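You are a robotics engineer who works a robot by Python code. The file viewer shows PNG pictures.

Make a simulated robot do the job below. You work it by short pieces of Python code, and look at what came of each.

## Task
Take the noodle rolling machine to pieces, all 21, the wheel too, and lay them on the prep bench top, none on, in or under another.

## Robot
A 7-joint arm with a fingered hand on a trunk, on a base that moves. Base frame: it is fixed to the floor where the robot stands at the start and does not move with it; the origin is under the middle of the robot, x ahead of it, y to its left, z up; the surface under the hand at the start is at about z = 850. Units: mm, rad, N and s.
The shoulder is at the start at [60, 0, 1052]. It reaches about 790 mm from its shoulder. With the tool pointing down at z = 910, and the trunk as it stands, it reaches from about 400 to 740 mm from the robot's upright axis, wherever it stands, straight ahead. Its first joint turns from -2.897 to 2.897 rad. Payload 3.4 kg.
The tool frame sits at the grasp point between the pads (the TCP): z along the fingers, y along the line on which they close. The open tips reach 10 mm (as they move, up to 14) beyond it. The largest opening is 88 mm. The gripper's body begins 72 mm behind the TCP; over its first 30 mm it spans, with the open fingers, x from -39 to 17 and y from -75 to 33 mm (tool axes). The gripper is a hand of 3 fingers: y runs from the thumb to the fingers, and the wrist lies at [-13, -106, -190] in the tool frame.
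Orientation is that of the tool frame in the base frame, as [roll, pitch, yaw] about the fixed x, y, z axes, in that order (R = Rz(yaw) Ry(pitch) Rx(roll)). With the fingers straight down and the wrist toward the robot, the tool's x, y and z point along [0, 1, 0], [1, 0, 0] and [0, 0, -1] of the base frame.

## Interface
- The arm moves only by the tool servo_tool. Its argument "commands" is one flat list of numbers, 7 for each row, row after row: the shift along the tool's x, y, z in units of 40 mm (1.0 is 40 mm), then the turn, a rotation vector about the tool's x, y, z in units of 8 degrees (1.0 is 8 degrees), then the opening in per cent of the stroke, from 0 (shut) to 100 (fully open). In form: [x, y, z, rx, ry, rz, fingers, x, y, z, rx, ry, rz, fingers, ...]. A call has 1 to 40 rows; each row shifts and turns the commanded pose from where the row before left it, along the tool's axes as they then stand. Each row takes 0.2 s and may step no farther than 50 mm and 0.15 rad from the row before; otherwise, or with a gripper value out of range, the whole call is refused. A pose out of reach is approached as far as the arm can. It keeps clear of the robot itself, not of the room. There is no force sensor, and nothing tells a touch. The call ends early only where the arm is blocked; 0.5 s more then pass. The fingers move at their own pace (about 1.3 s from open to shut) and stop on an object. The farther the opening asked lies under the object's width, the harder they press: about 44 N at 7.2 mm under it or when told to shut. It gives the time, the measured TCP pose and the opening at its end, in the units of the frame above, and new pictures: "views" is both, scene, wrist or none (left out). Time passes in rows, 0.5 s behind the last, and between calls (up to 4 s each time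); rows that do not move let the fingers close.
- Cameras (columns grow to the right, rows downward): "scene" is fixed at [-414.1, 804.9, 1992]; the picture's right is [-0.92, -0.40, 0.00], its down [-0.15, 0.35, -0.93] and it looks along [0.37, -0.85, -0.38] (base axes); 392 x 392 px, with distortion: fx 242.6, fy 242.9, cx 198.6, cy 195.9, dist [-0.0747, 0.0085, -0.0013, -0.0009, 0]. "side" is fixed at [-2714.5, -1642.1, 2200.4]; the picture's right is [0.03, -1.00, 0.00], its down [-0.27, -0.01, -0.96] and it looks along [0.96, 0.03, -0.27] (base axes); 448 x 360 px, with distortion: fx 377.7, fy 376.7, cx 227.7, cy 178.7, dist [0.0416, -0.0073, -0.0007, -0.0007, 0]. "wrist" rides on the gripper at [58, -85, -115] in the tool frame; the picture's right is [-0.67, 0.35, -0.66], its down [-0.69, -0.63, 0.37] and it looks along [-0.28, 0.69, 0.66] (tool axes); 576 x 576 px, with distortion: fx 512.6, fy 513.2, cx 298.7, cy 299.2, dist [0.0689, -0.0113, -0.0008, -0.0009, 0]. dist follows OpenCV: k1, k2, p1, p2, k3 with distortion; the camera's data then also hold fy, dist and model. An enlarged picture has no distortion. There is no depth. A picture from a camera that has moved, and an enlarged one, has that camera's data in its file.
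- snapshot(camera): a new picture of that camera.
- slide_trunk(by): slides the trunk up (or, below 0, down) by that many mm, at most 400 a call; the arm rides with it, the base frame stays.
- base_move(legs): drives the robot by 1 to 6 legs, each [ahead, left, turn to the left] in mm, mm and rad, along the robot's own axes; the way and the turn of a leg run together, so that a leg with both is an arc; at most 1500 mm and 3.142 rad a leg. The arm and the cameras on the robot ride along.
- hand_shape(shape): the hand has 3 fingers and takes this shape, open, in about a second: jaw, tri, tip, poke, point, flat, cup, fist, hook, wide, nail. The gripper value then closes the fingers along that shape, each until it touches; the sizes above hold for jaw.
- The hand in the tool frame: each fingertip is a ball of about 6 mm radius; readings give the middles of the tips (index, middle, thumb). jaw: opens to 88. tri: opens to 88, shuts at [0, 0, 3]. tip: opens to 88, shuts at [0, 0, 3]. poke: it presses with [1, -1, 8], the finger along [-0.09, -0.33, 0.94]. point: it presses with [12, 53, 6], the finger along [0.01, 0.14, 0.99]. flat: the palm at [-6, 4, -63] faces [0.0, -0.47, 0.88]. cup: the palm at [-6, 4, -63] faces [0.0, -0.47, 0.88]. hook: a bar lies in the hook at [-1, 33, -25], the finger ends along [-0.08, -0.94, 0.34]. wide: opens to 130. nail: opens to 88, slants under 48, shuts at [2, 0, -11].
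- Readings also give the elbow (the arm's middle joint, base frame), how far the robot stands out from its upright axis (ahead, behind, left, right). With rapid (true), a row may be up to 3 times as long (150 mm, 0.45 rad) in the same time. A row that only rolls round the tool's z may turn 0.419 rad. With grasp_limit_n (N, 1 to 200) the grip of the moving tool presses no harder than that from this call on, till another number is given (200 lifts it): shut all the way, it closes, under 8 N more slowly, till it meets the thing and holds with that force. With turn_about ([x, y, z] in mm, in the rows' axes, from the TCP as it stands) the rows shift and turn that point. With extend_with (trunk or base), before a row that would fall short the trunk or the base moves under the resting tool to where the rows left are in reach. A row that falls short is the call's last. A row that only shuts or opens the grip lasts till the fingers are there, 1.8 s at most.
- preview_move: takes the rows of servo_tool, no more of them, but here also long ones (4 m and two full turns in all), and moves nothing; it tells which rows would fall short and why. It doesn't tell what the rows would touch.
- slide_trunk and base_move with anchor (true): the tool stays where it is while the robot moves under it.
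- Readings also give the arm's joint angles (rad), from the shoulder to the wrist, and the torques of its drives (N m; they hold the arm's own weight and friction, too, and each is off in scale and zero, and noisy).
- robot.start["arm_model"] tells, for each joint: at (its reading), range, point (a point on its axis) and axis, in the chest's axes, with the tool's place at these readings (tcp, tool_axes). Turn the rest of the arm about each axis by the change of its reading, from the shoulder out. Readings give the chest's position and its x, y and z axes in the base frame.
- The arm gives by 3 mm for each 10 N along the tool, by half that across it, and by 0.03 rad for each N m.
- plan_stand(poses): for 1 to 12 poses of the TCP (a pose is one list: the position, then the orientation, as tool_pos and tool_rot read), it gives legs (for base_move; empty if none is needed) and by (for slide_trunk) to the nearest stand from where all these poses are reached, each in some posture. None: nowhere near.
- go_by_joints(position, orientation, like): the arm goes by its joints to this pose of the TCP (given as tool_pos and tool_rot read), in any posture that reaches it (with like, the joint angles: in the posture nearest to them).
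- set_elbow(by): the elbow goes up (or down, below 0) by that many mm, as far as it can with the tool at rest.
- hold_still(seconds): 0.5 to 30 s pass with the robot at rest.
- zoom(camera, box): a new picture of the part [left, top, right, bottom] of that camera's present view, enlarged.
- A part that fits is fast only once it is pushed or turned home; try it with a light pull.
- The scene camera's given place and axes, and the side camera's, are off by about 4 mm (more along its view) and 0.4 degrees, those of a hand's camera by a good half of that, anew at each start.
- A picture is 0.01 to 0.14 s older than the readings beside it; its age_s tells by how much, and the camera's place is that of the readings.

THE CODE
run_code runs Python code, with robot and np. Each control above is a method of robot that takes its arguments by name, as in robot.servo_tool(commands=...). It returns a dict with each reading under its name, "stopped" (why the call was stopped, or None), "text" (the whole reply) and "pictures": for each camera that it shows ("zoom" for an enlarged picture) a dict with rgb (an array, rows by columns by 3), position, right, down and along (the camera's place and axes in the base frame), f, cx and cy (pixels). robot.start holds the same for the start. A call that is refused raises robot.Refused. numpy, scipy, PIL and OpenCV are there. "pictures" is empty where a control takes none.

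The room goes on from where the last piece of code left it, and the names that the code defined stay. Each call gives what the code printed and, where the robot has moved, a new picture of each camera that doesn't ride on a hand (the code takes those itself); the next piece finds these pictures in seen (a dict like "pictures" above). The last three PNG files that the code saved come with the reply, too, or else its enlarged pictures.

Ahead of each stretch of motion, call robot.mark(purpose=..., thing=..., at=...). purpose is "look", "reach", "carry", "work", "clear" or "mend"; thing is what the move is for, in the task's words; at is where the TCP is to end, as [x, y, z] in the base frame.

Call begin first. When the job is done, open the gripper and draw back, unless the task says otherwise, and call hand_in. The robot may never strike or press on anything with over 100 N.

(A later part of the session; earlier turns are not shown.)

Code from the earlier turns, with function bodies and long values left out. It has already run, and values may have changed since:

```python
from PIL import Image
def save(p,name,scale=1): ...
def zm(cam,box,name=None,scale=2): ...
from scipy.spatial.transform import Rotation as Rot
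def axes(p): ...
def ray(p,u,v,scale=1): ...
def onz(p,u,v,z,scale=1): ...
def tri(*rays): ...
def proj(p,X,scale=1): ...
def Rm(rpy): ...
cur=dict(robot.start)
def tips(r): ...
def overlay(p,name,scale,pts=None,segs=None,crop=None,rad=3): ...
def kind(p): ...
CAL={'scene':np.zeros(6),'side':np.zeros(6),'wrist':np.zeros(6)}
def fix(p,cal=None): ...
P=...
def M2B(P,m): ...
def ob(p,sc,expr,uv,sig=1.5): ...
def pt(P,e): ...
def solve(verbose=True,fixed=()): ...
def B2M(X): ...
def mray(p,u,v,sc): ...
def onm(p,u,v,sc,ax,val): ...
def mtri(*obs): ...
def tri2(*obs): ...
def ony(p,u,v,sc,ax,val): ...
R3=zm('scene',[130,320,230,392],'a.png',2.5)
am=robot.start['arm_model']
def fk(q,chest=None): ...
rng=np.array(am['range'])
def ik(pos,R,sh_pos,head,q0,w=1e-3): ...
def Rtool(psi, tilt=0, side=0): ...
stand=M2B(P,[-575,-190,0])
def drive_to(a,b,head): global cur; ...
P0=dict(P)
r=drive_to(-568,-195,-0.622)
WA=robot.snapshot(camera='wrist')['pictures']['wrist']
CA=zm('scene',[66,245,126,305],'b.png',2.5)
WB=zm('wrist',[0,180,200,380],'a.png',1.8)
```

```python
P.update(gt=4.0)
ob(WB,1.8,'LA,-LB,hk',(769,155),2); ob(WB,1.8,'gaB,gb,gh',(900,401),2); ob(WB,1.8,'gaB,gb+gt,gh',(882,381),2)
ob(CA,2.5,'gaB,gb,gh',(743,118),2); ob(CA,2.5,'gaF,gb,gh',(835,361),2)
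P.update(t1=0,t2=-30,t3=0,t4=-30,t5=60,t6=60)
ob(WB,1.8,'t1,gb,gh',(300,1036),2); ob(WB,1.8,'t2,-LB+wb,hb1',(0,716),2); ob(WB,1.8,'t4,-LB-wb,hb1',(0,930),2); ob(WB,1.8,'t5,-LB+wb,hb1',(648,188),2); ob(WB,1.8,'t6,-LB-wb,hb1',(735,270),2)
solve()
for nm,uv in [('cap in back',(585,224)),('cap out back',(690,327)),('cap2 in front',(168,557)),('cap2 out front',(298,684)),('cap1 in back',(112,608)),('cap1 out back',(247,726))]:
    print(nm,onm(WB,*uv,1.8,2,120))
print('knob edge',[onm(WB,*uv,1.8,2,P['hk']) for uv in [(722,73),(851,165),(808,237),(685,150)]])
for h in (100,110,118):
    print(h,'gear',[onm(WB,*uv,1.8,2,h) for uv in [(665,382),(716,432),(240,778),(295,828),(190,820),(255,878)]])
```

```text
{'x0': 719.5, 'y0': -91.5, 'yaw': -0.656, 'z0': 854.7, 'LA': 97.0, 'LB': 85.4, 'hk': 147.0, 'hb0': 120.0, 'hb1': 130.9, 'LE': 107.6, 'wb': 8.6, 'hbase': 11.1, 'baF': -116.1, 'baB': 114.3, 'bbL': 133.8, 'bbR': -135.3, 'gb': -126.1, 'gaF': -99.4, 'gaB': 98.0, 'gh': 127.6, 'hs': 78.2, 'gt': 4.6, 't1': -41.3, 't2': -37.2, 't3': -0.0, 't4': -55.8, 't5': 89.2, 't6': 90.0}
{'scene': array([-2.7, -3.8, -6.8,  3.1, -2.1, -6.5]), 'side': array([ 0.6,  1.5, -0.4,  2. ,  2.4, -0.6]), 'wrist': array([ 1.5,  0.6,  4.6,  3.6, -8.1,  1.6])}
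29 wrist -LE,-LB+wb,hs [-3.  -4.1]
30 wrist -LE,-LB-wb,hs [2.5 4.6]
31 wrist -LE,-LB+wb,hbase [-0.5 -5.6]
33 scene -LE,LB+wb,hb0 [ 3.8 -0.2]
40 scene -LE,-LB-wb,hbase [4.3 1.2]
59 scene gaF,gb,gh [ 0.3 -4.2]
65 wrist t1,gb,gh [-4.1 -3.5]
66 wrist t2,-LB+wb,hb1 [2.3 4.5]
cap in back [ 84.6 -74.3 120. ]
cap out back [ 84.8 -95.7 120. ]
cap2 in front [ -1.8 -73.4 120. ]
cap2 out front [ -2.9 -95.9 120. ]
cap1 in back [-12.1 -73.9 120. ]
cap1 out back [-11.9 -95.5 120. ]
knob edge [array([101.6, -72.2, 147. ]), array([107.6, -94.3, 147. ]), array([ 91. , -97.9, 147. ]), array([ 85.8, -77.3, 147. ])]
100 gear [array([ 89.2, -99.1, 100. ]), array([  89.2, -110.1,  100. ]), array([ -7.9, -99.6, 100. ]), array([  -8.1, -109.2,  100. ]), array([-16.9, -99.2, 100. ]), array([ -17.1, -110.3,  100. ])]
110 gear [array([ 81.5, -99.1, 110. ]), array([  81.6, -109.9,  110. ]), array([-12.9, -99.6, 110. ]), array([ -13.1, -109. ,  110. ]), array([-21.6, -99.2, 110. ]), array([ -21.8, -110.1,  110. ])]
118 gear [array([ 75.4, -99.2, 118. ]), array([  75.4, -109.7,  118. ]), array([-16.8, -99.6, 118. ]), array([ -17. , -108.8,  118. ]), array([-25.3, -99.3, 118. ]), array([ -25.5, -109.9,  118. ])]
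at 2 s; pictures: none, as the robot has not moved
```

```python
from scipy.spatial.transform import Slerp
CMD={'p':np.array(cur['tool_pos'],float),'R':Rm(cur['tool_rot']),'g':100.0}
def pct(w): return float(np.clip(w/88*100,0,100))
def plan(wps,start=None,acc=18.,wmax=0.14,blend=35.):
    # wps: (pos, R or None, opening in mm or None, mm per row)
    s=start or CMD; N=[(s['p'],s['R'],s['g'],0)]
    for p,R,g,v in wps: N.append((np.array(p,float),N[-1][1] if R is None else R,N[-1][2] if g is None else pct(g),v))
    n=len(N)-1; L=[np.linalg.norm(N[i+1][0]-N[i][0]) for i in range(n)]
    def at(i,t):
        a,b=N[i],N[i+1]; rv=Rot.from_matrix(a[1].T@b[1]).as_rotvec()
        return a[0]+(b[0]-a[0])*t, a[1]@Rot.from_rotvec(rv*t).as_matrix(), a[2]+(b[2]-a[2])*t, b[3]
    rb=[0]+[min(blend,0.45*L[i],0.45*L[i+1]) for i in range(n-1)]+[0]
    D=[at(0,0)]
    for i in range(n):
        t0=rb[i]/L[i] if L[i]>1e-6 else 0; t1=1-(rb[i+1]/L[i] if L[i]>1e-6 else 0)
        for t in np.linspace(t0,t1,41)[1:]: D.append(at(i,t))
        if i<n-1 and rb[i+1]>1e-6:
            t2=rb[i+1]/L[i+1]; A=at(i,t1)[0]; Bq=N[i+1][0]; Cq=at(i+1,t2)[0]
            for u in np.linspace(0,1,21)[1:]:
                o=at(i,t1+(1-t1)*2*u) if u<=0.5 else at(i+1,t2*(2*u-1))
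                D.append(((1-u)**2*A+2*u*(1-u)*Bq+u*u*Cq,o[1],o[2],o[3]))
    dp=np.array([np.linalg.norm(D[k+1][0]-D[k][0]) for k in range(len(D)-1)])
    dr=np.array([Rot.from_matrix(D[k][1].T@D[k+1][1]).magnitude() for k in range(len(D)-1)])
    ds=np.maximum(np.maximum(dp,dr*250),1e-6)
    vm=np.array([min(47.,D[k+1][3])*ds[k]/max(dp[k],1e-9) for k in range(len(ds))]); vm=np.minimum(vm,wmax*ds/np.maximum(dr,1e-12)); vm=np.minimum(vm,200)
    v=np.r_[0,np.minimum(vm[:-1],vm[1:]),0]
    for k in range(len(ds)): v[k+1]=min(v[k+1],np.sqrt(v[k]**2+2*acc*ds[k]))
    for k in range(len(ds)-1,-1,-1): v[k]=min(v[k],np.sqrt(v[k+1]**2+2*acc*ds[k]))
    tt=np.r_[0,np.cumsum(ds/np.maximum((v[:-1]+v[1:])/2,1e-6))]
    m=max(1,int(np.ceil(tt[-1]-0.02))); out=[]
    for t in np.linspace(0,tt[-1],m+1)[1:]:
        k=min(np.searchsorted(tt,t),len(tt)-1); k=max(k,1); u=np.clip((t-tt[k-1])/max(tt[k]-tt[k-1],1e-12),0,1); a,b=D[k-1],D[k]
        out.append((a[0]+(b[0]-a[0])*u,a[1]@Rot.from_rotvec(Rot.from_matrix(a[1].T@b[1]).as_rotvec()*u).as_matrix(),a[2]+(b[2]-a[2])*u))
    return out
def torows(ps,start=None):
    s=start or CMD; p,R=s['p'],s['R']; rows=[]
    for q,Q,g in ps:
        rows.append([*(R.T@(q-p)/40),*(Rot.from_matrix(R.T@Q).as_rotvec()/np.radians(8)),float(np.clip(g,0,100))]); p,R=q,Q
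    return rows
def flat(rows): return [round(float(x),5) for r in rows for x in r]
def prev(ps,start=None):
    r=robot.preview_move(commands=flat(torows(ps,start)[:40])); return r['text']
LOG=[]
def state(tag=''):
    e=np.array(cur['tool_pos'])-CMD['p']; er=Rot.from_matrix(Rm(cur['tool_rot'])@CMD['R'].T).as_rotvec(); c,s=np.cos(P['yaw']),np.sin(P['yaw']); Rz=np.array([[c,s,0],[-s,c,0],[0,0,1]])
    print(tag,'t',cur['time_s'],'M',B2M(cur['tool_pos']),'err',Rz@e,'rot mrad',Rz@er*1000,'w',cur['width'],'stop',cur['stopped'],'q',np.round(cur['joint angles'],2).tolist(),'tau',cur['joint torques'])
def run(ps,tag='',**kw):
    global cur
    for i in range(0,len(ps),40):
        ch=ps[i:i+40]; r=robot.servo_tool(commands=flat(torows(ch)),**kw); cur=r; LOG.append(r)
        CMD.update(p=ch[-1][0],R=ch[-1][1],g=ch[-1][2])
        if r['stopped'] or 'short' in r['text']:
            print(r['text']); state(tag); raise RuntimeError('stopped')
    state(tag); return r
def go(wps,tag='',blend=35.,wmax=0.14,**kw): return run(plan(wps,blend=blend,wmax=wmax),tag,**kw)
def grip(w,tag='grip',**kw): return run([(CMD['p'],CMD['R'],pct(w))],tag,**kw)
def mark(purpose,thing,at): robot.mark(purpose=purpose,thing=thing,at=[round(float(v),1) for v in at])
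def snap(name=None,sc=2):
    p=robot.snapshot(camera='wrist')['pictures']['wrist']
    if name: save(p,name,sc)
    return p
D2R=np.pi/180
def mb(a,b,h): return M2B(P,[a,b,h])
tg=mb(-P['LA'],-P['LB'],175); R=Rtool(-70*D2R)
ps=plan([(tg+[0,0,40],R,46,45),(tg,R,46,25)]); print(len(ps),prev(ps))
mark('reach','front right knob',mb(-P['LA'],-P['LB'],144))
run(ps); print(cur['text'])
K1=snap('a.png'); overlay(fix(K1),'a.png',2,np.vstack([tips(cur),mb(-P['LA'],-P['LB'],P['hk']),mb(P['LA'],-P['LB'],P['hk'])]))
q=proj(robot.start['pictures']['side'],cur['tool_pos'])[0]
KS=zm('side',[q[0]-30,q[1]-28,q[0]+30,q[1]+20]); overlay(fix(KS),'b.png',2.2,tips(cur))
```

```text
13 every row is in reach
fingertips at the last pose, as now bent (base frame): [[581.0, -149.0, 1028.0], [567.0, -146.0, 1027.0], [606.0, -53.0, 1029.0]]
 t 6.2 M [-95.8 -87.2 174.9] err [ 1.2 -1.8 -0.1] rot mrad [-0.9  0.7 -2. ] w 46.0 stop None q [0.06, 0.35, 0.65, 1.62, -0.83, 1.49, 2.01] tau [0.26, -7.8, 0.95, -5.42, -0.48, 0.08, 0.03]
time_s: 6.2
tool_pos: [590.4, -102.2, 1029.6]
tool_rot: [3.141, 0.001, -0.309]
width: 46.0
shape: jaw
fingertips: [[5.6, 29.3, 2.9], [-8.5, 29.3, 2.8], [-0.1, -30.1, 2.4]]
joint angles: [0.065, 0.353, 0.651, 1.616, -0.834, 1.494, 2.009]
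joint torques: [0.26, -7.8, 0.95, -5.42, -0.48, 0.08, 0.03]
elbow: [306.6, 8.1, 1287.1]
joints allow a turn about the tool's z of: [0.873, -1.222]
trunk travel left (down, up): [-525.0, 65.0]
robot x, y, heading: [154.9, 101.3, -0.62]
stands out: [515.0, 271.0, 273.0, 281.0]
chest position: [155.0, 101.9, 1052.2]
chest axes: [[0.8119, -0.5838, 0.0002], [0.5838, 0.8119, -0.0007], [0.0002, 0.0007, 1.0]]
at 6 s; pictures: scene, side, a.png, b.png
```

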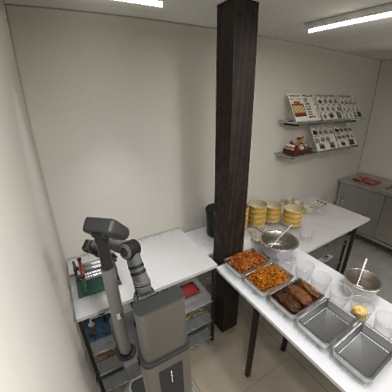

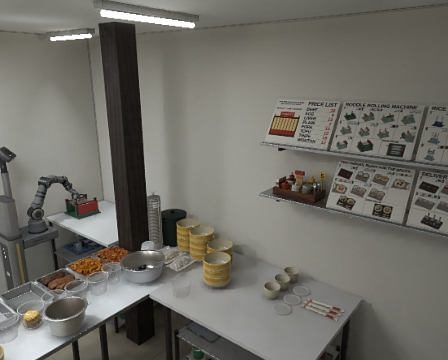

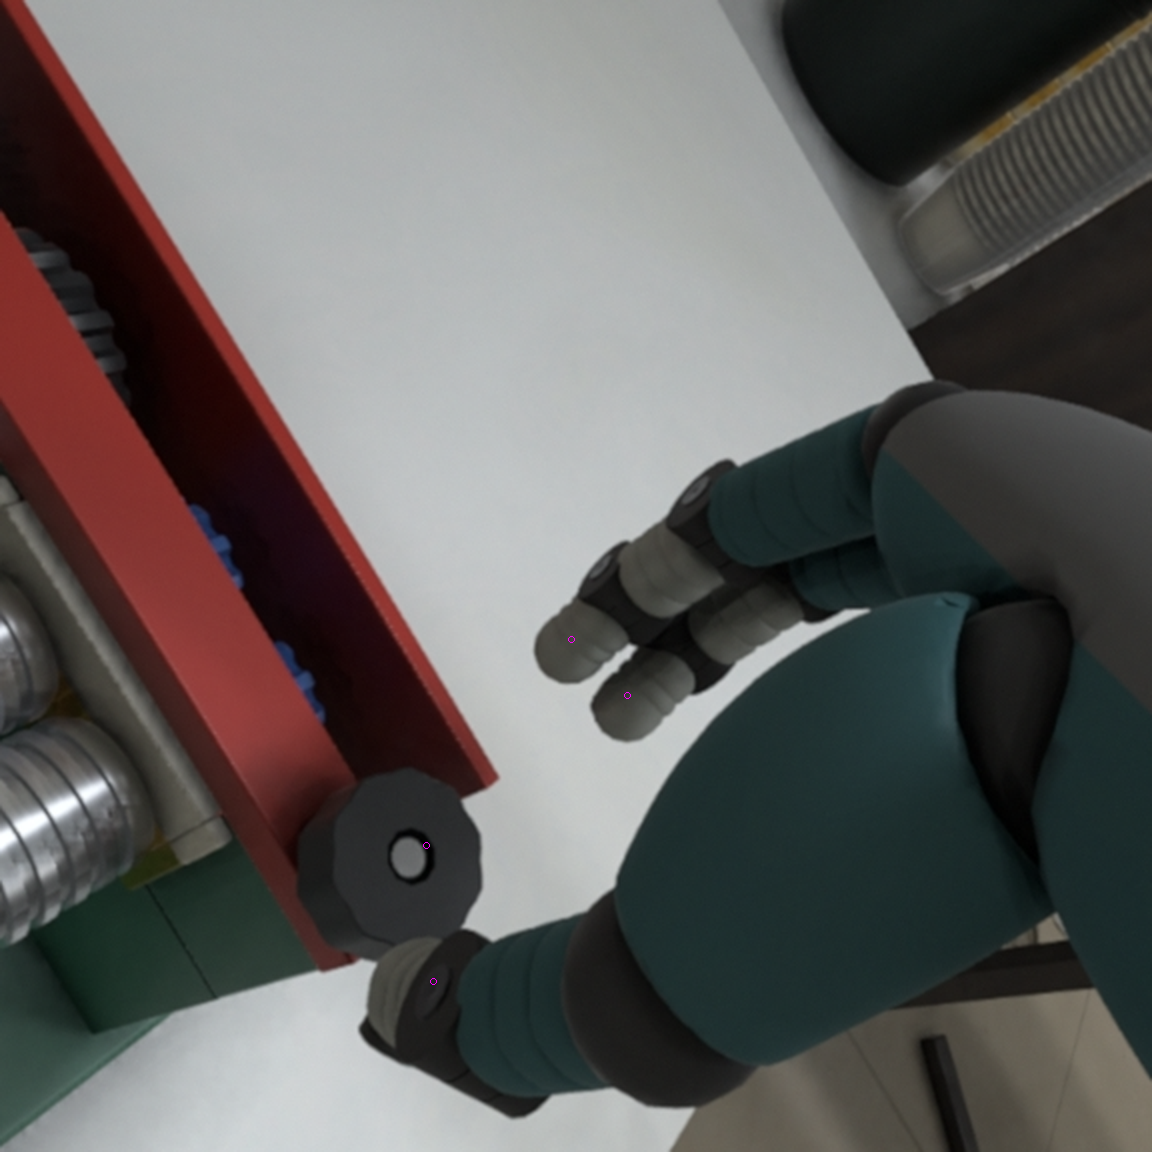

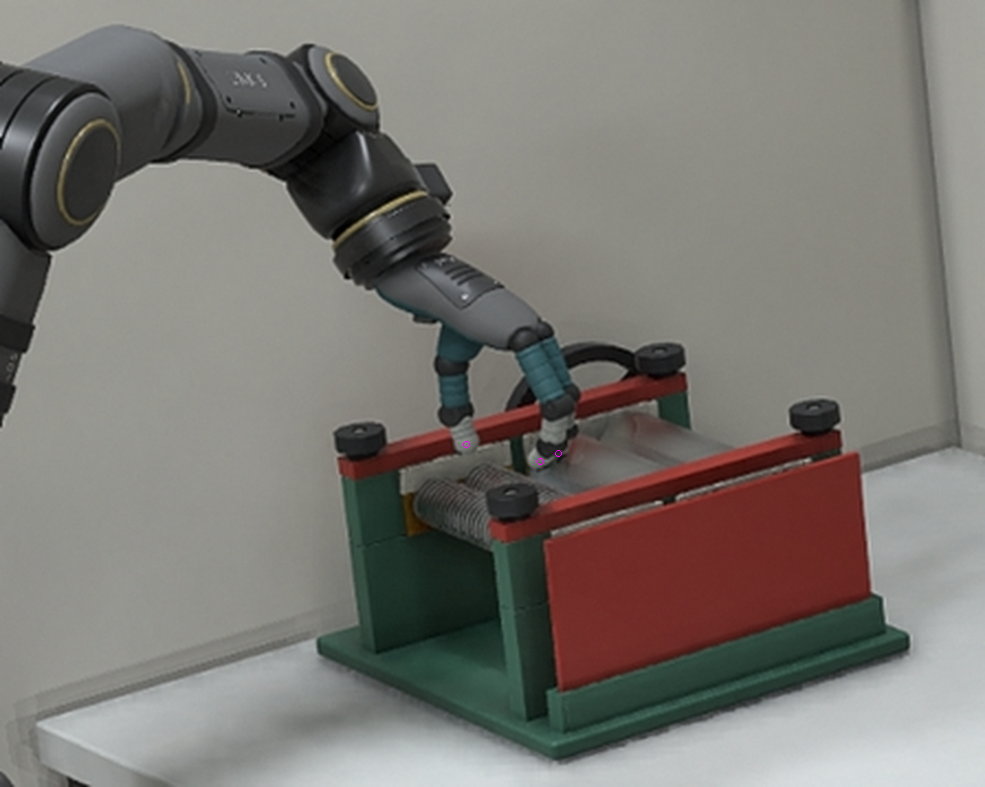

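```python
TK=tips(cur)
ob(K1,2,'-LA,-LB,hk',(411,856),2); ob(K1,2,'gaF,gb,gh',(498,777),2); ob(K1,2,'gaF,gb+gt,gh',(489,788),2); ob(K1,2,'-LE,-LB+wb,hb0',(320,970),2); ob(K1,2,'-LE,-LB+wb,hs',(215,998),2); ob(K1,2,'-LE,-LB+wb,hbase',(92,1031),3)
P.update(t7=0,t8=0); ob(K1,2,'t7,gb,gh',(48,0),2); ob(K1,2,'t8,-LB-wb,hb1',(0,210),2)
ob(K1,2,TK[0],(568,648),8); ob(K1,2,TK[1],(626,707),8)
ob(KS,2.2,TK[2],(466,441),2); ob(KS,2.2,TK[1],(540,460),2)
solve()
```

```text
{'x0': 721.2, 'y0': -91.4, 'yaw': -0.6567, 'z0': 853.1, 'LA': 97.3, 'LB': 85.7, 'hk': 147.3, 'hb0': 120.2, 'hb1': 131.1, 'LE': 107.9, 'wb': 8.7, 'hbase': 10.7, 'baF': -116.6, 'baB': 114.2, 'bbL': 134.4, 'bbR': -135.8, 'gb': -126.6, 'gaF': -100.1, 'gaB': 98.4, 'gh': 127.7, 'hs': 78.2, 'gt': 4.8, 't1': -41.1, 't2': -36.9, 't3': -0.0, 't4': -55.6, 't5': 89.7, 't6': 90.4, 't7': 73.4, 't8': 29.6}
{'scene': array([ -0.8,  -6. , -10.9,   4.4,  -1.7,  -7.2]), 'side': array([ 1.1,  1.4, -6.2,  2.4,  1.8, -1. ]), 'wrist': array([ 2.5, -1.2,  5.4,  5.7, -4.6,  1.9])}
29 wrist -LE,-LB+wb,hs [-2.7 -4.6]
30 wrist -LE,-LB-wb,hs [2.7 4.4]
31 wrist -LE,-LB+wb,hbase [ 0.6 -7. ]
32 wrist -LE,-LB-wb,hbase [5.4 2. ]
40 scene -LE,-LB-wb,hbase [4.3 1.1]
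65 wrist t1,gb,gh [-4.7 -3.9]
66 wrist t2,-LB+wb,hb1 [2.2 3.8]
71 wrist gaF,gb,gh [ 6.7 -1.6]
76 wrist t7,gb,gh [-14.9   1.6]
at 6 s; pictures: none, as the robot has not moved
```

```python
def err(): return np.array(cur['tool_pos'])-CMD['p']
KOFF=np.array([-1.3,0.5,3.0])
def kpose(c,psi): 
    R=Rtool(psi); return c-R@KOFF,R
e=err(); kc=mb(-P['LA'],-P['LB'],141.5)-e
p,R=kpose(kc,-70*D2R)
go([(p,R,46,14)],'down')
grip(0,grasp_limit_n=25); print(cur['fingertips'])
G1=zm('wrist',[160,260,400,500],'a.png',1.5)
def turn(c,psi0,psi1,dz0=0,dz1=0,g=None,step=0.2):
    n=int(np.ceil(abs(psi1-psi0)/step))+1; out=[]
    w=np.ones(n); w[0]=w[-1]=0.5; u=np.cumsum(w)/w.sum()
    for t in u:
        p,R=kpose(c+[0,0,dz0+(dz1-dz0)*t],psi0+(psi1-psi0)*t); out.append((p,R,CMD['g'] if g is None else pct(g)))
    return out
mark('work','front right knob',kc)
run(turn(kc,-70*D2R,20*D2R,0,1.5,step=0.14),'turn'); print(cur['text'])
G2=zm('wrist',[160,260,400,500],'b.png',1.5)
q=proj(robot.start['pictures']['side'],cur['tool_pos'])[0]
KS=zm('side',[q[0]-15,q[1]-14,q[0]+15,q[1]+10],'c.png',2)
```

```text
down t 7.7 M [-94.4 -83.7 144.9] err [ 3.  -0.7  0.2] rot mrad [-0.9  0.7 -1.4] w 46.0 stop None q [0.07, 0.41, 0.67, 1.66, -0.88, 1.45, 2.09] tau [0.2, -7.99, 1.52, -5.25, -0.54, 0.21, 0.09]
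grip t 9.4 M [-95.5 -82.7 144.3] err [ 1.9  0.2 -0.4] rot mrad [-0.9  0.7 -1.4] w 20.8 stop None q [0.07, 0.41, 0.67, 1.66, -0.88, 1.45, 2.09] tau [-0.42, -8.63, 1.58, -4.76, -0.19, 0.33, 0.05]
[[5.0, 16.1, 3.5], [-9.7, 17.3, 3.8], [0.2, -16.7, 2.0]]
turn t 12.7 M [-100.3  -82.8  144.3] err [-0.9  0.1 -1.9] rot mrad [-1.6 -4.4 -3.2] w 17.2 stop None q [0.39, -0.02, 0.55, 2.1, 0.25, 0.42, -0.35] tau [1.91, -5.55, -1.89, -7.2, -0.27, -1.17, -0.1]
time_s: 12.7
tool_pos: [591.2, -95.7, 997.4]
tool_rot: [3.138, 0.003, 1.26]
width: 17.2
shape: jaw
fingertips: [[9.0, 10.9, 1.9], [-9.6, 16.1, 3.0], [1.2, -14.8, 2.2]]
joint angles: [0.391, -0.017, 0.546, 2.105, 0.248, 0.421, -0.347]
joint torques: [1.91, -5.55, -1.89, -7.2, -0.27, -1.17, -0.1]
elbow: [231.0, 53.3, 1312.4]
joints allow a turn about the tool's z of: [0.0, -2.618]
trunk travel left (down, up): [-525.0, 65.0]
robot x, y, heading: [154.8, 101.3, -0.62]
stands out: [521.0, 271.0, 273.0, 281.0]
chest position: [154.5, 103.8, 1051.7]
chest axes: [[0.8119, -0.5838, 0.0007], [0.5838, 0.8119, -0.0011], [0.0001, 0.0014, 1.0]]
at 13 s; pictures: scene, side, a.png, b.png, c.png
```

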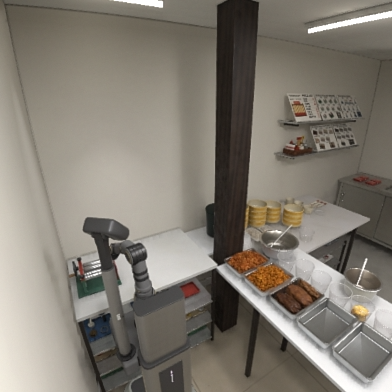

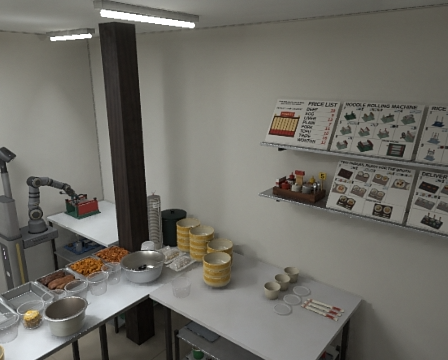

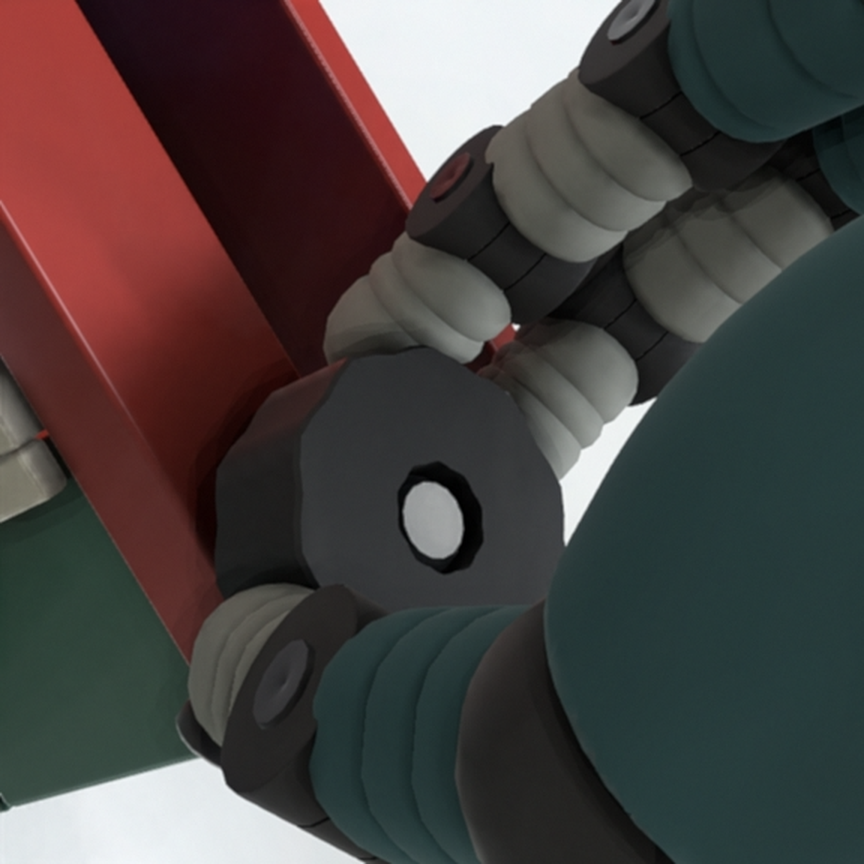

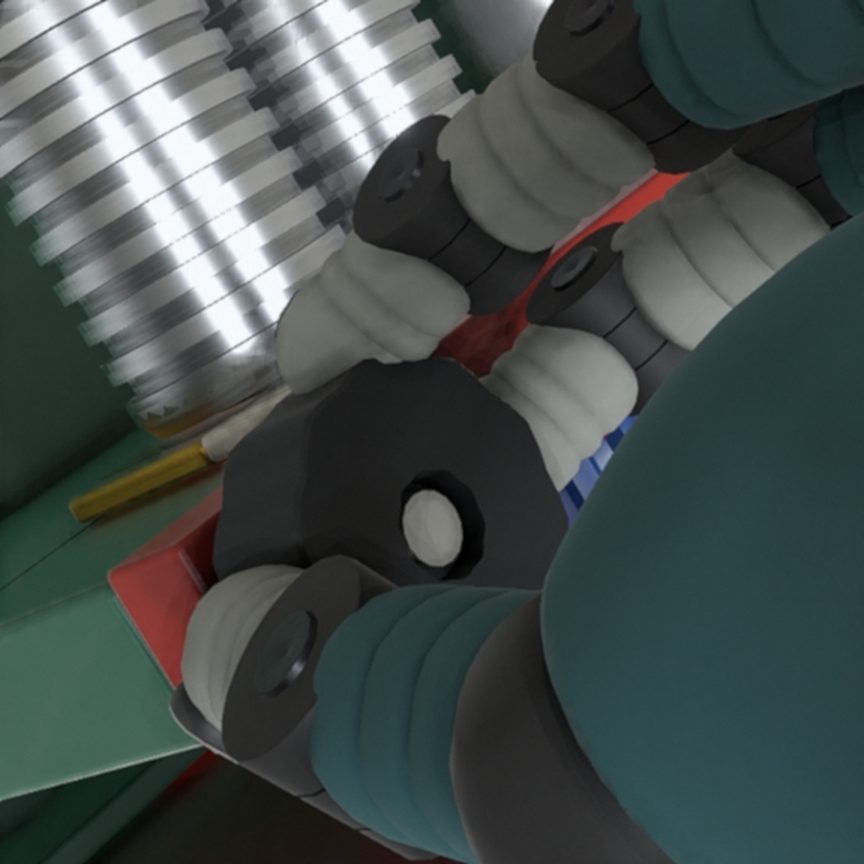

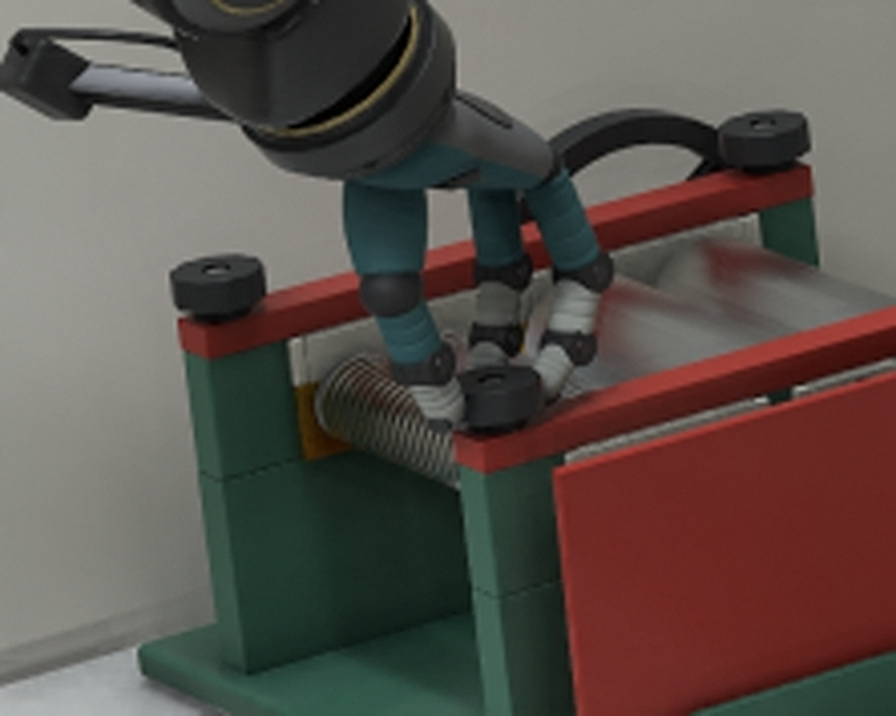

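```python
KOFF=np.array([-3.4,0.7,3.0]); kc=mb(-97.5,-86.0,141.5)
ps=turn(kc,20*D2R,146*D2R,1.5,2.0,step=0.2); print(prev(ps))
run(ps,'turn'); print(cur['text'])
G3=zm('wrist',[160,260,400,500],'a.png',1.5)
q=proj(robot.start['pictures']['side'],cur['tool_pos'])[0]
KS=zm('side',[q[0]-45,q[1]-50,q[0]+45,q[1]+22],'c.png',2)
```

```text
every row is in reach
fingertips at the last pose, as now bent (base frame): [[576.0, -95.0, 997.0], [593.0, -84.0, 996.0], [592.0, -117.0, 997.0]]
turn t 15.9 M [-100.5  -90.7  145.7] err [-1.7 -1.5 -0.8] rot mrad [ 2.3  1.6 -0.1] w 15.2 stop None q [0.3, 0.79, 0.66, 1.1, 0.06, 1.78, -2.22] tau [0.5, -12.97, 2.83, -9.12, 0.24, -2.06, -0.25]
time_s: 15.9
tool_pos: [586.2, -101.9, 998.8]
tool_rot: [3.139, 0.001, -2.821]
width: 15.2
shape: jaw
fingertips: [[5.7, 11.1, 1.6], [-9.6, 16.1, 3.0], [10.6, -4.8, -1.0]]
joint angles: [0.3, 0.792, 0.658, 1.105, 0.056, 1.784, -2.218]
joint torques: [0.5, -12.97, 2.83, -9.12, 0.24, -2.06, -0.25]
elbow: [342.0, -81.9, 1216.4]
joints allow a turn about the tool's z of: [2.094, -0.349]
trunk travel left (down, up): [-525.0, 65.0]
robot x, y, heading: [154.9, 101.2, -0.62]
stands out: [615.0, 271.0, 273.0, 281.0]
chest position: [154.5, 102.8, 1051.2]
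chest axes: [[0.8118, -0.5839, 0.0016], [0.5839, 0.8118, -0.0003], [-0.0011, 0.0012, 1.0]]
at 16 s; pictures: scene, side, a.png, c.png
```

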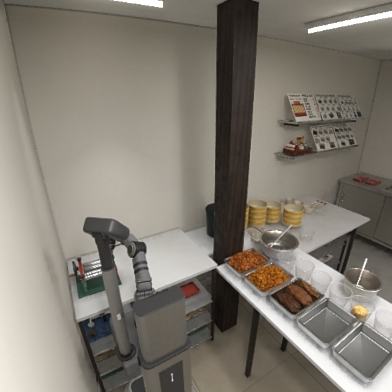

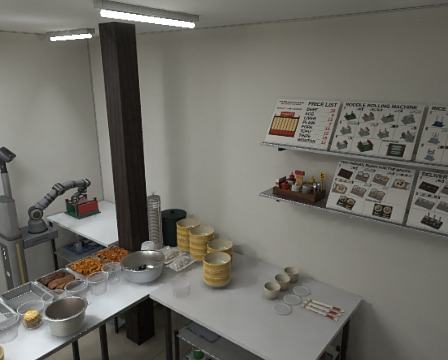

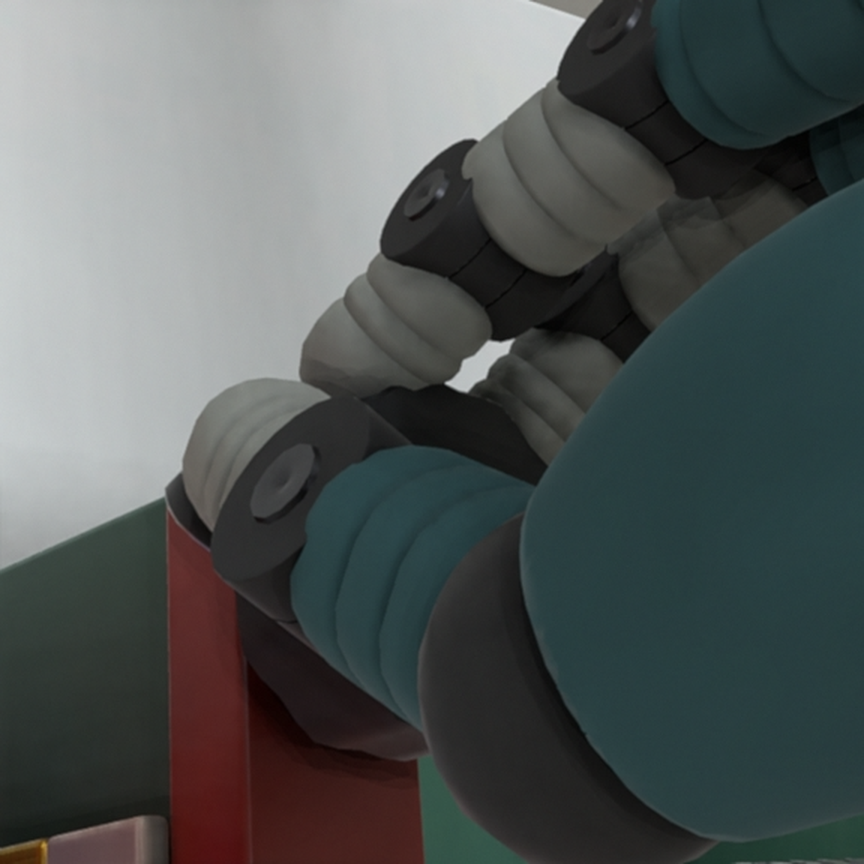

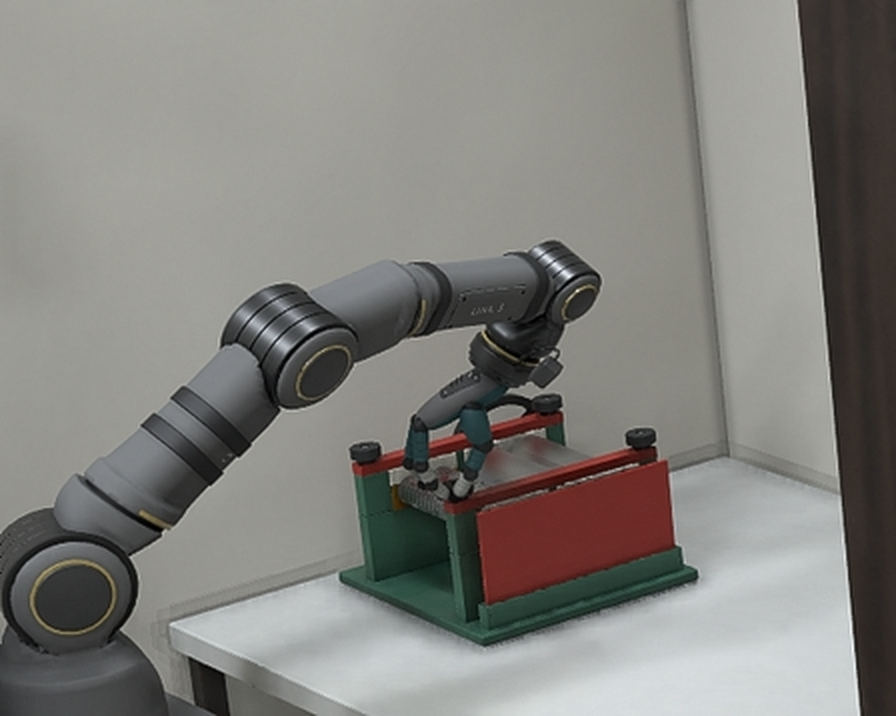

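```python
grip(44,'open'); print(cur['fingertips'])
G4=zm('wrist',[160,260,400,500],'a.png',1.5); K2=snap('b.png')
q=proj(robot.start['pictures']['side'],cur['tool_pos'])[0]
KS=zm('side',[q[0]-15,q[1]-14,q[0]+15,q[1]+10],'c.png',2)
```

```text
open t 17.1 M [-97.5 -90.5 147. ] err [ 1.3 -1.3  0.5] rot mrad [ 1.3 -1.6 -3.1] w 44.5 stop None q [0.3, 0.8, 0.66, 1.09, 0.05, 1.79, -2.22] tau [-0.14, -11.26, 2.25, -4.73, 0.3, 0.25, 0.1]
[[5.2, 27.6, 3.0], [-8.7, 27.6, 3.3], [0.6, -29.3, 2.3]]
at 17 s; pictures: scene, side, a.png, b.png, c.png
```

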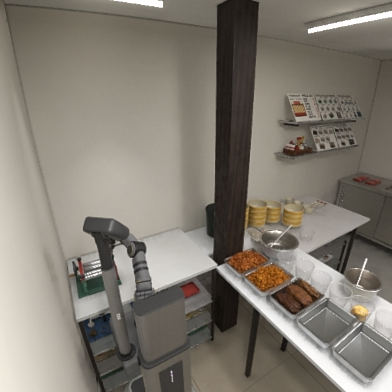

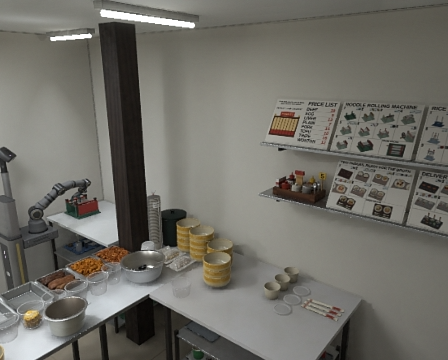

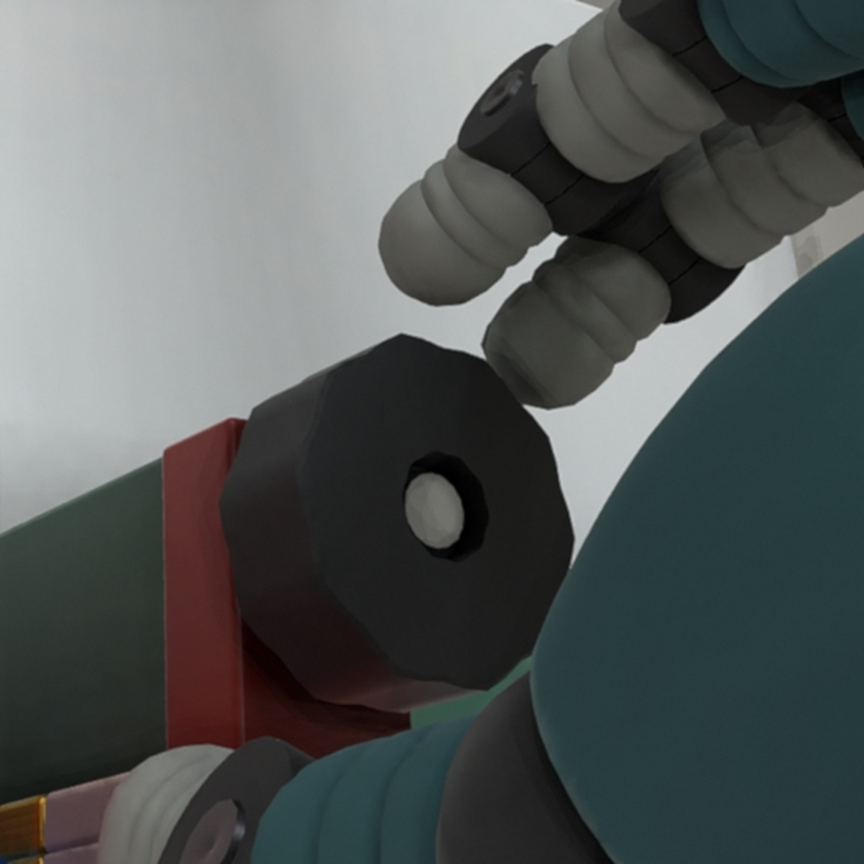

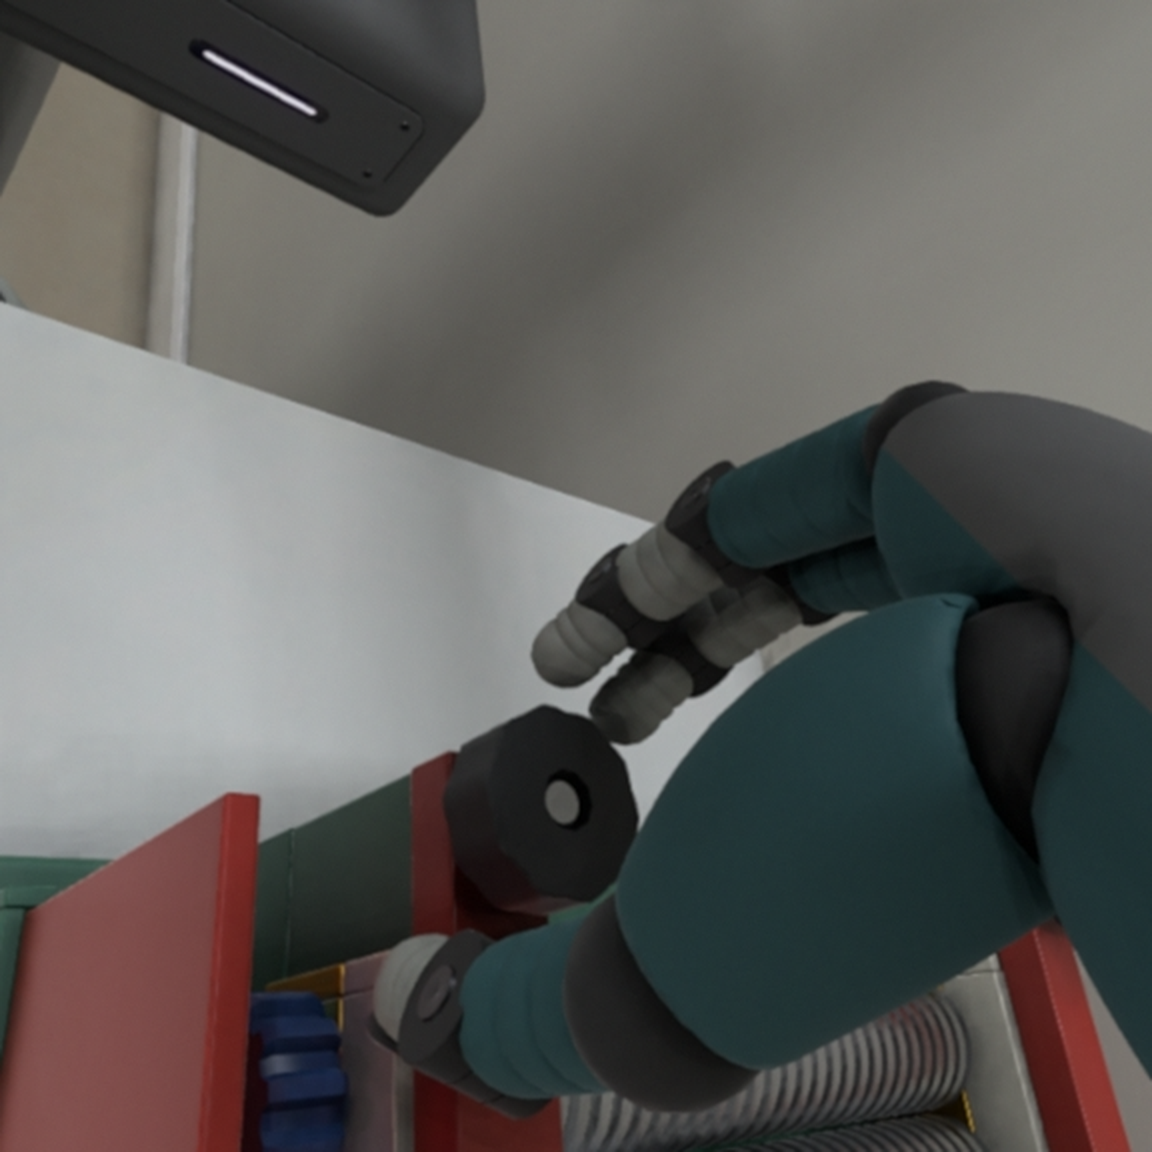

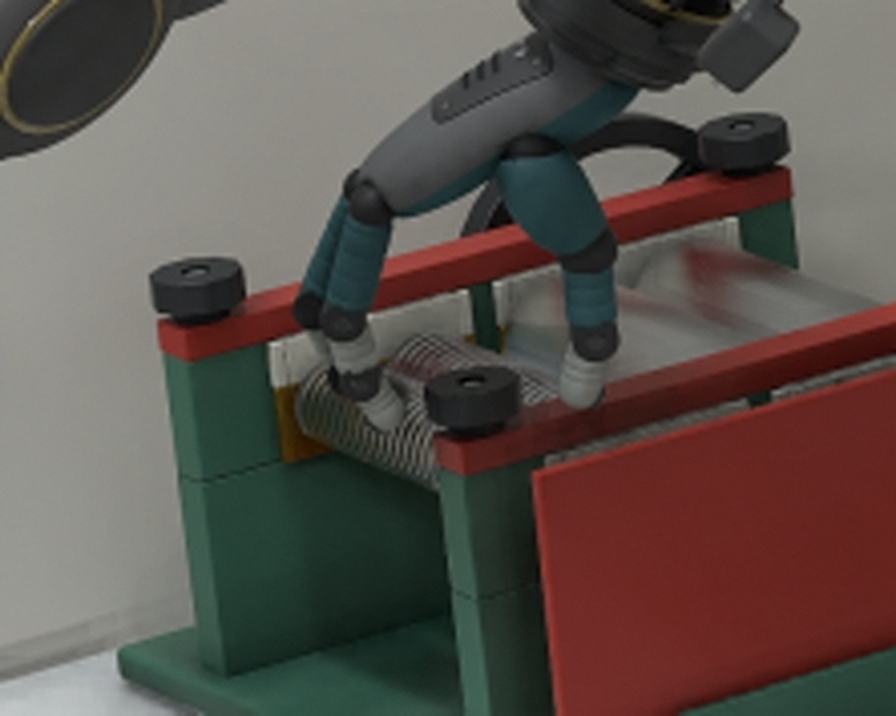

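```python
ims=[]
for G,(cx,cy) in [(G1,(293,345)),(G2,(295,350)),(G4,(297,337))]:
    a=G['rgb'][cy-50:cy+50,cx-50:cx+50].astype(float)
    a=np.clip((a/255)**0.5*255*1.3,0,255).astype(np.uint8)
    ims.append(np.array(Image.fromarray(a).resize((500,500),Image.BICUBIC)))
Image.fromarray(np.hstack(ims)).save('a.png')
```

```text
at 17 s; pictures: a.png
```

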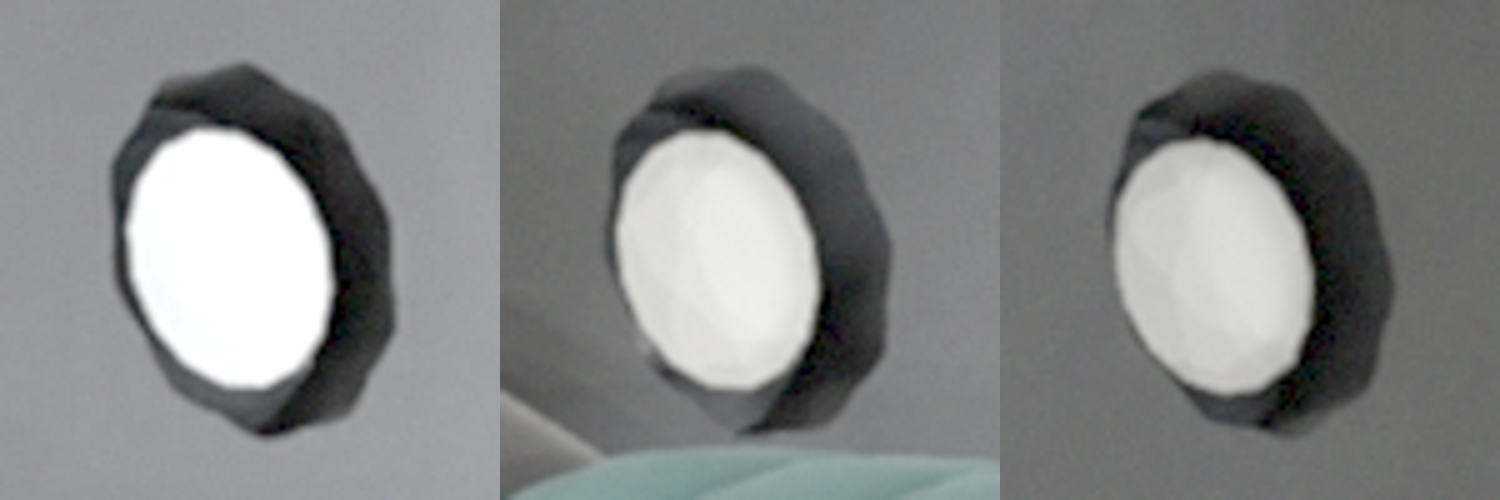

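```python
ob(K2,2,'gaF,gb,gh',(226,794),4); ob(K2,2,'-LE,-LB-wb,hb1',(413,771),3); ob(G4,1.5,'-LA,-LB,hk+0.5',(446,506),5); ob(G1,1.5,'-LA,-LB,hk',(440,517),8)
solve(False); print({k:round(float(P[k]),3) for k in ['x0','y0','z0','yaw','LA','LB','hk']},CAL['wrist'])
print('knob',B2M(onz(fix(G4),446,506,P['z0']+P['hk']+0.5,1.5)),B2M(onz(fix(G1),440,517,P['z0']+P['hk'],1.5)),B2M(onz(fix(G2),442,524,P['z0']+P['hk'],1.5)))
def turn2(c,psi0,psi1,dz0=0,dz1=0,g=None,step=0.25):
    # as turn, but eases from the present commanded position
    ps=turn(c,psi0,psi1,dz0,dz1,g,step); d=CMD['p']-kpose(c+[0,0,dz0],psi0)[0]; n=len(ps)
    return [(p+d*(1-(i+1)/n),R,g_) for i,(p,R,g_) in enumerate(ps)]
KOFF=np.array([0.3,0.6,3.0]); kc=mb(-P['LA'],-P['LB'],P['hk']-5.5+0.5)
ps=turn2(kc,146*D2R,-90*D2R,0,0,step=0.3); print(prev(ps))
run(ps,'back')
grip(0,grasp_limit_n=14); print(cur['fingertips'])
G5=zm('wrist',[160,260,400,500],'a.png',1.5)
run(turn(kc,-90*D2R,150*D2R,0,2.8,step=0.25),'turn'); print(cur['fingertips'])
G6=zm('wrist',[160,260,400,500],'b.png',1.5)
```

```text
{'x0': 721.531, 'y0': -91.53, 'z0': 853.104, 'yaw': -0.657, 'LA': 97.331, 'LB': 85.735, 'hk': 147.543} [ 1.7 -1.5  5.3  5.9 -7.4  1.9]
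knob [-97.7 -84.7 148. ] [-98.1 -87.3 147.5] [-96.7 -85.8 147.5]
every row is in reach
fingertips at the last pose, as now bent (base frame): [[579.0, -125.0, 995.0], [568.0, -117.0, 995.0], [610.0, -77.0, 996.0]]
back t 20.9 M [-96.9 -86.  144.6] err [ 0.8 -0.9 -0.9] rot mrad [-3.6 -1.  -5.6] w 44.4 stop None q [0.01, 0.55, 0.63, 1.47, -0.81, 1.68, 2.33] tau [-0.48, -9.35, 1.34, -5.16, -0.31, 0.28, 0.1]
grip t 22.9 M [-96.9 -86.5 144.5] err [ 0.8 -1.4 -1. ] rot mrad [-3.6 -1.  -5.6] w 19.9 stop None q [0.01, 0.55, 0.63, 1.47, -0.81, 1.68, 2.34] tau [-0.93, -10.05, 2.34, -4.86, -0.14, -0.07, 0.04]
[[6.0, 14.7, 2.9], [-9.9, 14.9, 2.9], [0.0, -18.3, 1.4]]
turn t 27.1 M [-97.4 -86.4 146.7] err [-0.7 -0.6 -1.6] rot mrad [ 3.5 -3.9  2.8] w 19.1 stop None q [0.29, 0.84, 0.71, 1.05, -0.01, 1.83, -2.24] tau [-0.66, -13.64, 3.37, -7.97, 0.51, -1.18, -0.2]
[[5.5, 15.6, 4.2], [-9.7, 15.6, 3.8], [1.6, -15.5, 1.6]]
at 27 s; pictures: scene, side, a.png, b.png
```

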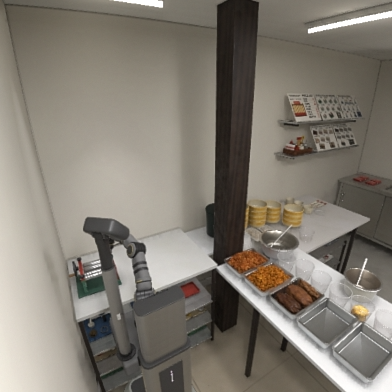

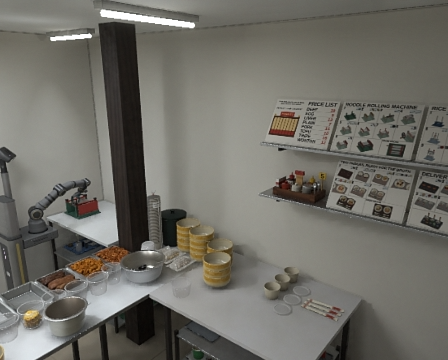

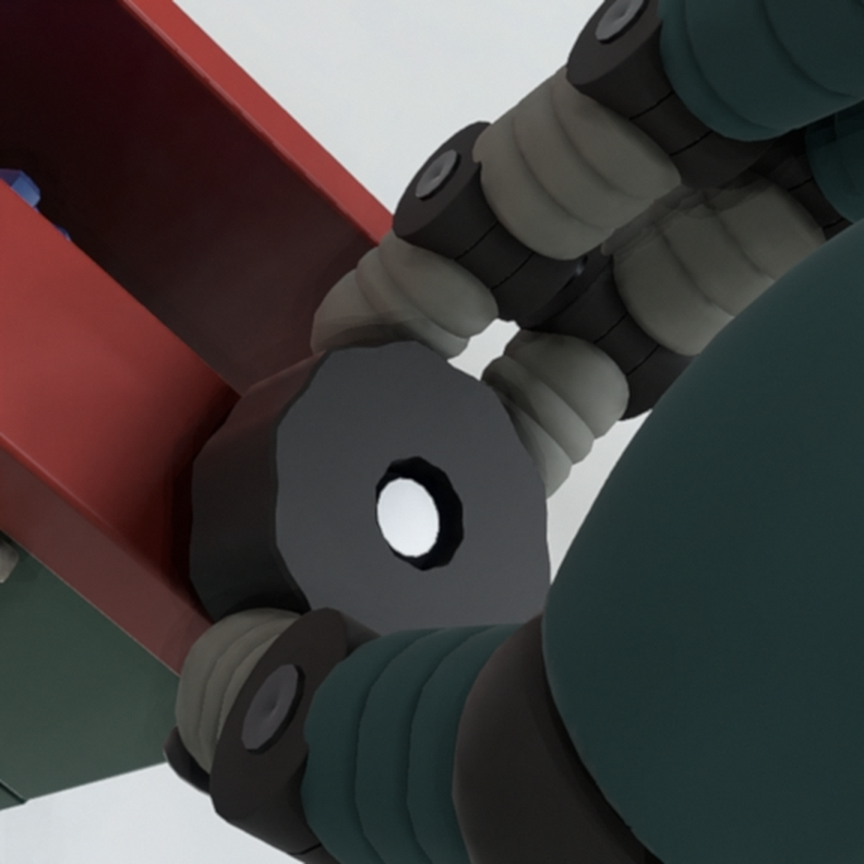

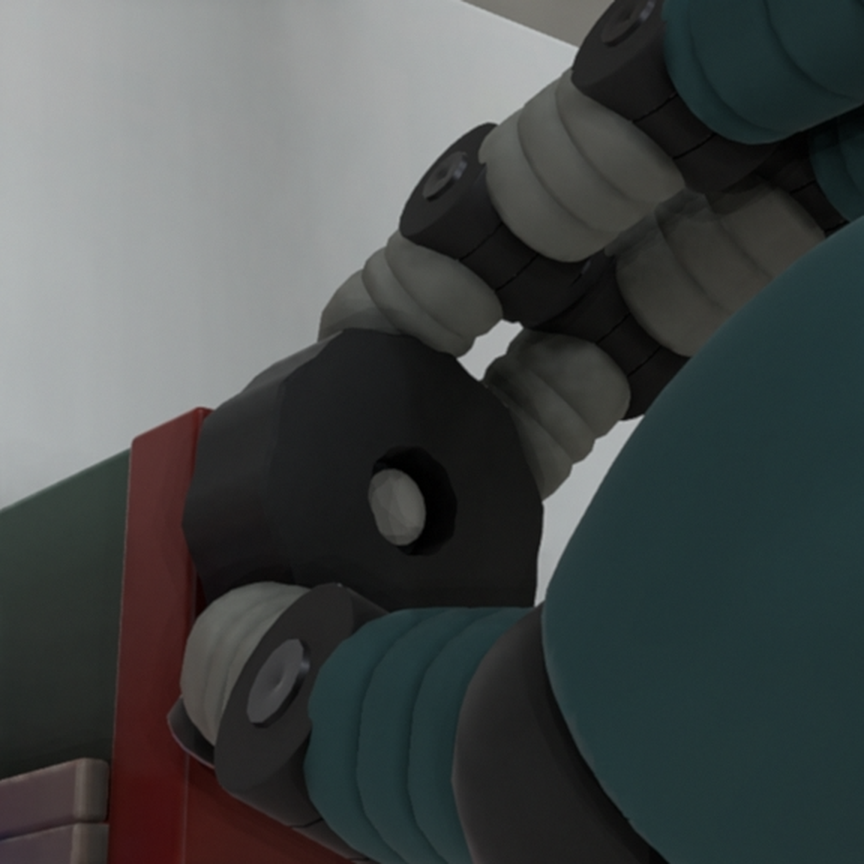

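```python
def stroke(c,lo,hi,rise0,pull=2.5,w=42,tag='stroke',first=False,N=14):
    # c: knob centre at the start of this stroke
    ps=[]
    if not first:
        ps=[(CMD['p'],CMD['R'],pct(w))]
        psi=np.arctan2(CMD['R'][1,1],CMD['R'][0,1])-P['yaw']; psi=(psi-hi*D2R+np.pi)%(2*np.pi)-np.pi+hi*D2R
        ps+=turn2(c+[0,0,rise0],psi,lo*D2R,0,0,g=w,step=0.3)
    p,R=(ps[-1][:2] if ps else (CMD['p'],CMD['R']))
    ps.append((p,R,0.0))
    dz=1.25*(hi-lo)/360
    ps+=turn(c+[0,0,rise0],lo*D2R,hi*D2R,0,dz+pull,g=0,step=0.25)
    run(ps,tag,grasp_limit_n=N); print(cur['fingertips'])
    return zm('wrist',[160,260,400,500])
kc=mb(-P['LA'],-P['LB'],P['hk']-5.5)
G7=stroke(kc,-90,150,1.4); save(G7,'a.png',1.5)
```

```text
stroke t 37.0 M [-96.8 -86.9 149.3] err [-0.1 -1.2 -0.5] rot mrad [-1.6 -6.7  0.8] w 20.7 stop None q [0.28, 0.84, 0.72, 1.04, -0.02, 1.84, -2.23] tau [0.47, -13.1, 2.77, -6.96, 0.13, -0.07, -0.02]
[[4.7, 16.7, 2.9], [-8.9, 16.6, 3.2], [-0.3, -15.1, 2.4]]
at 37 s; pictures: scene, side, a.png
```

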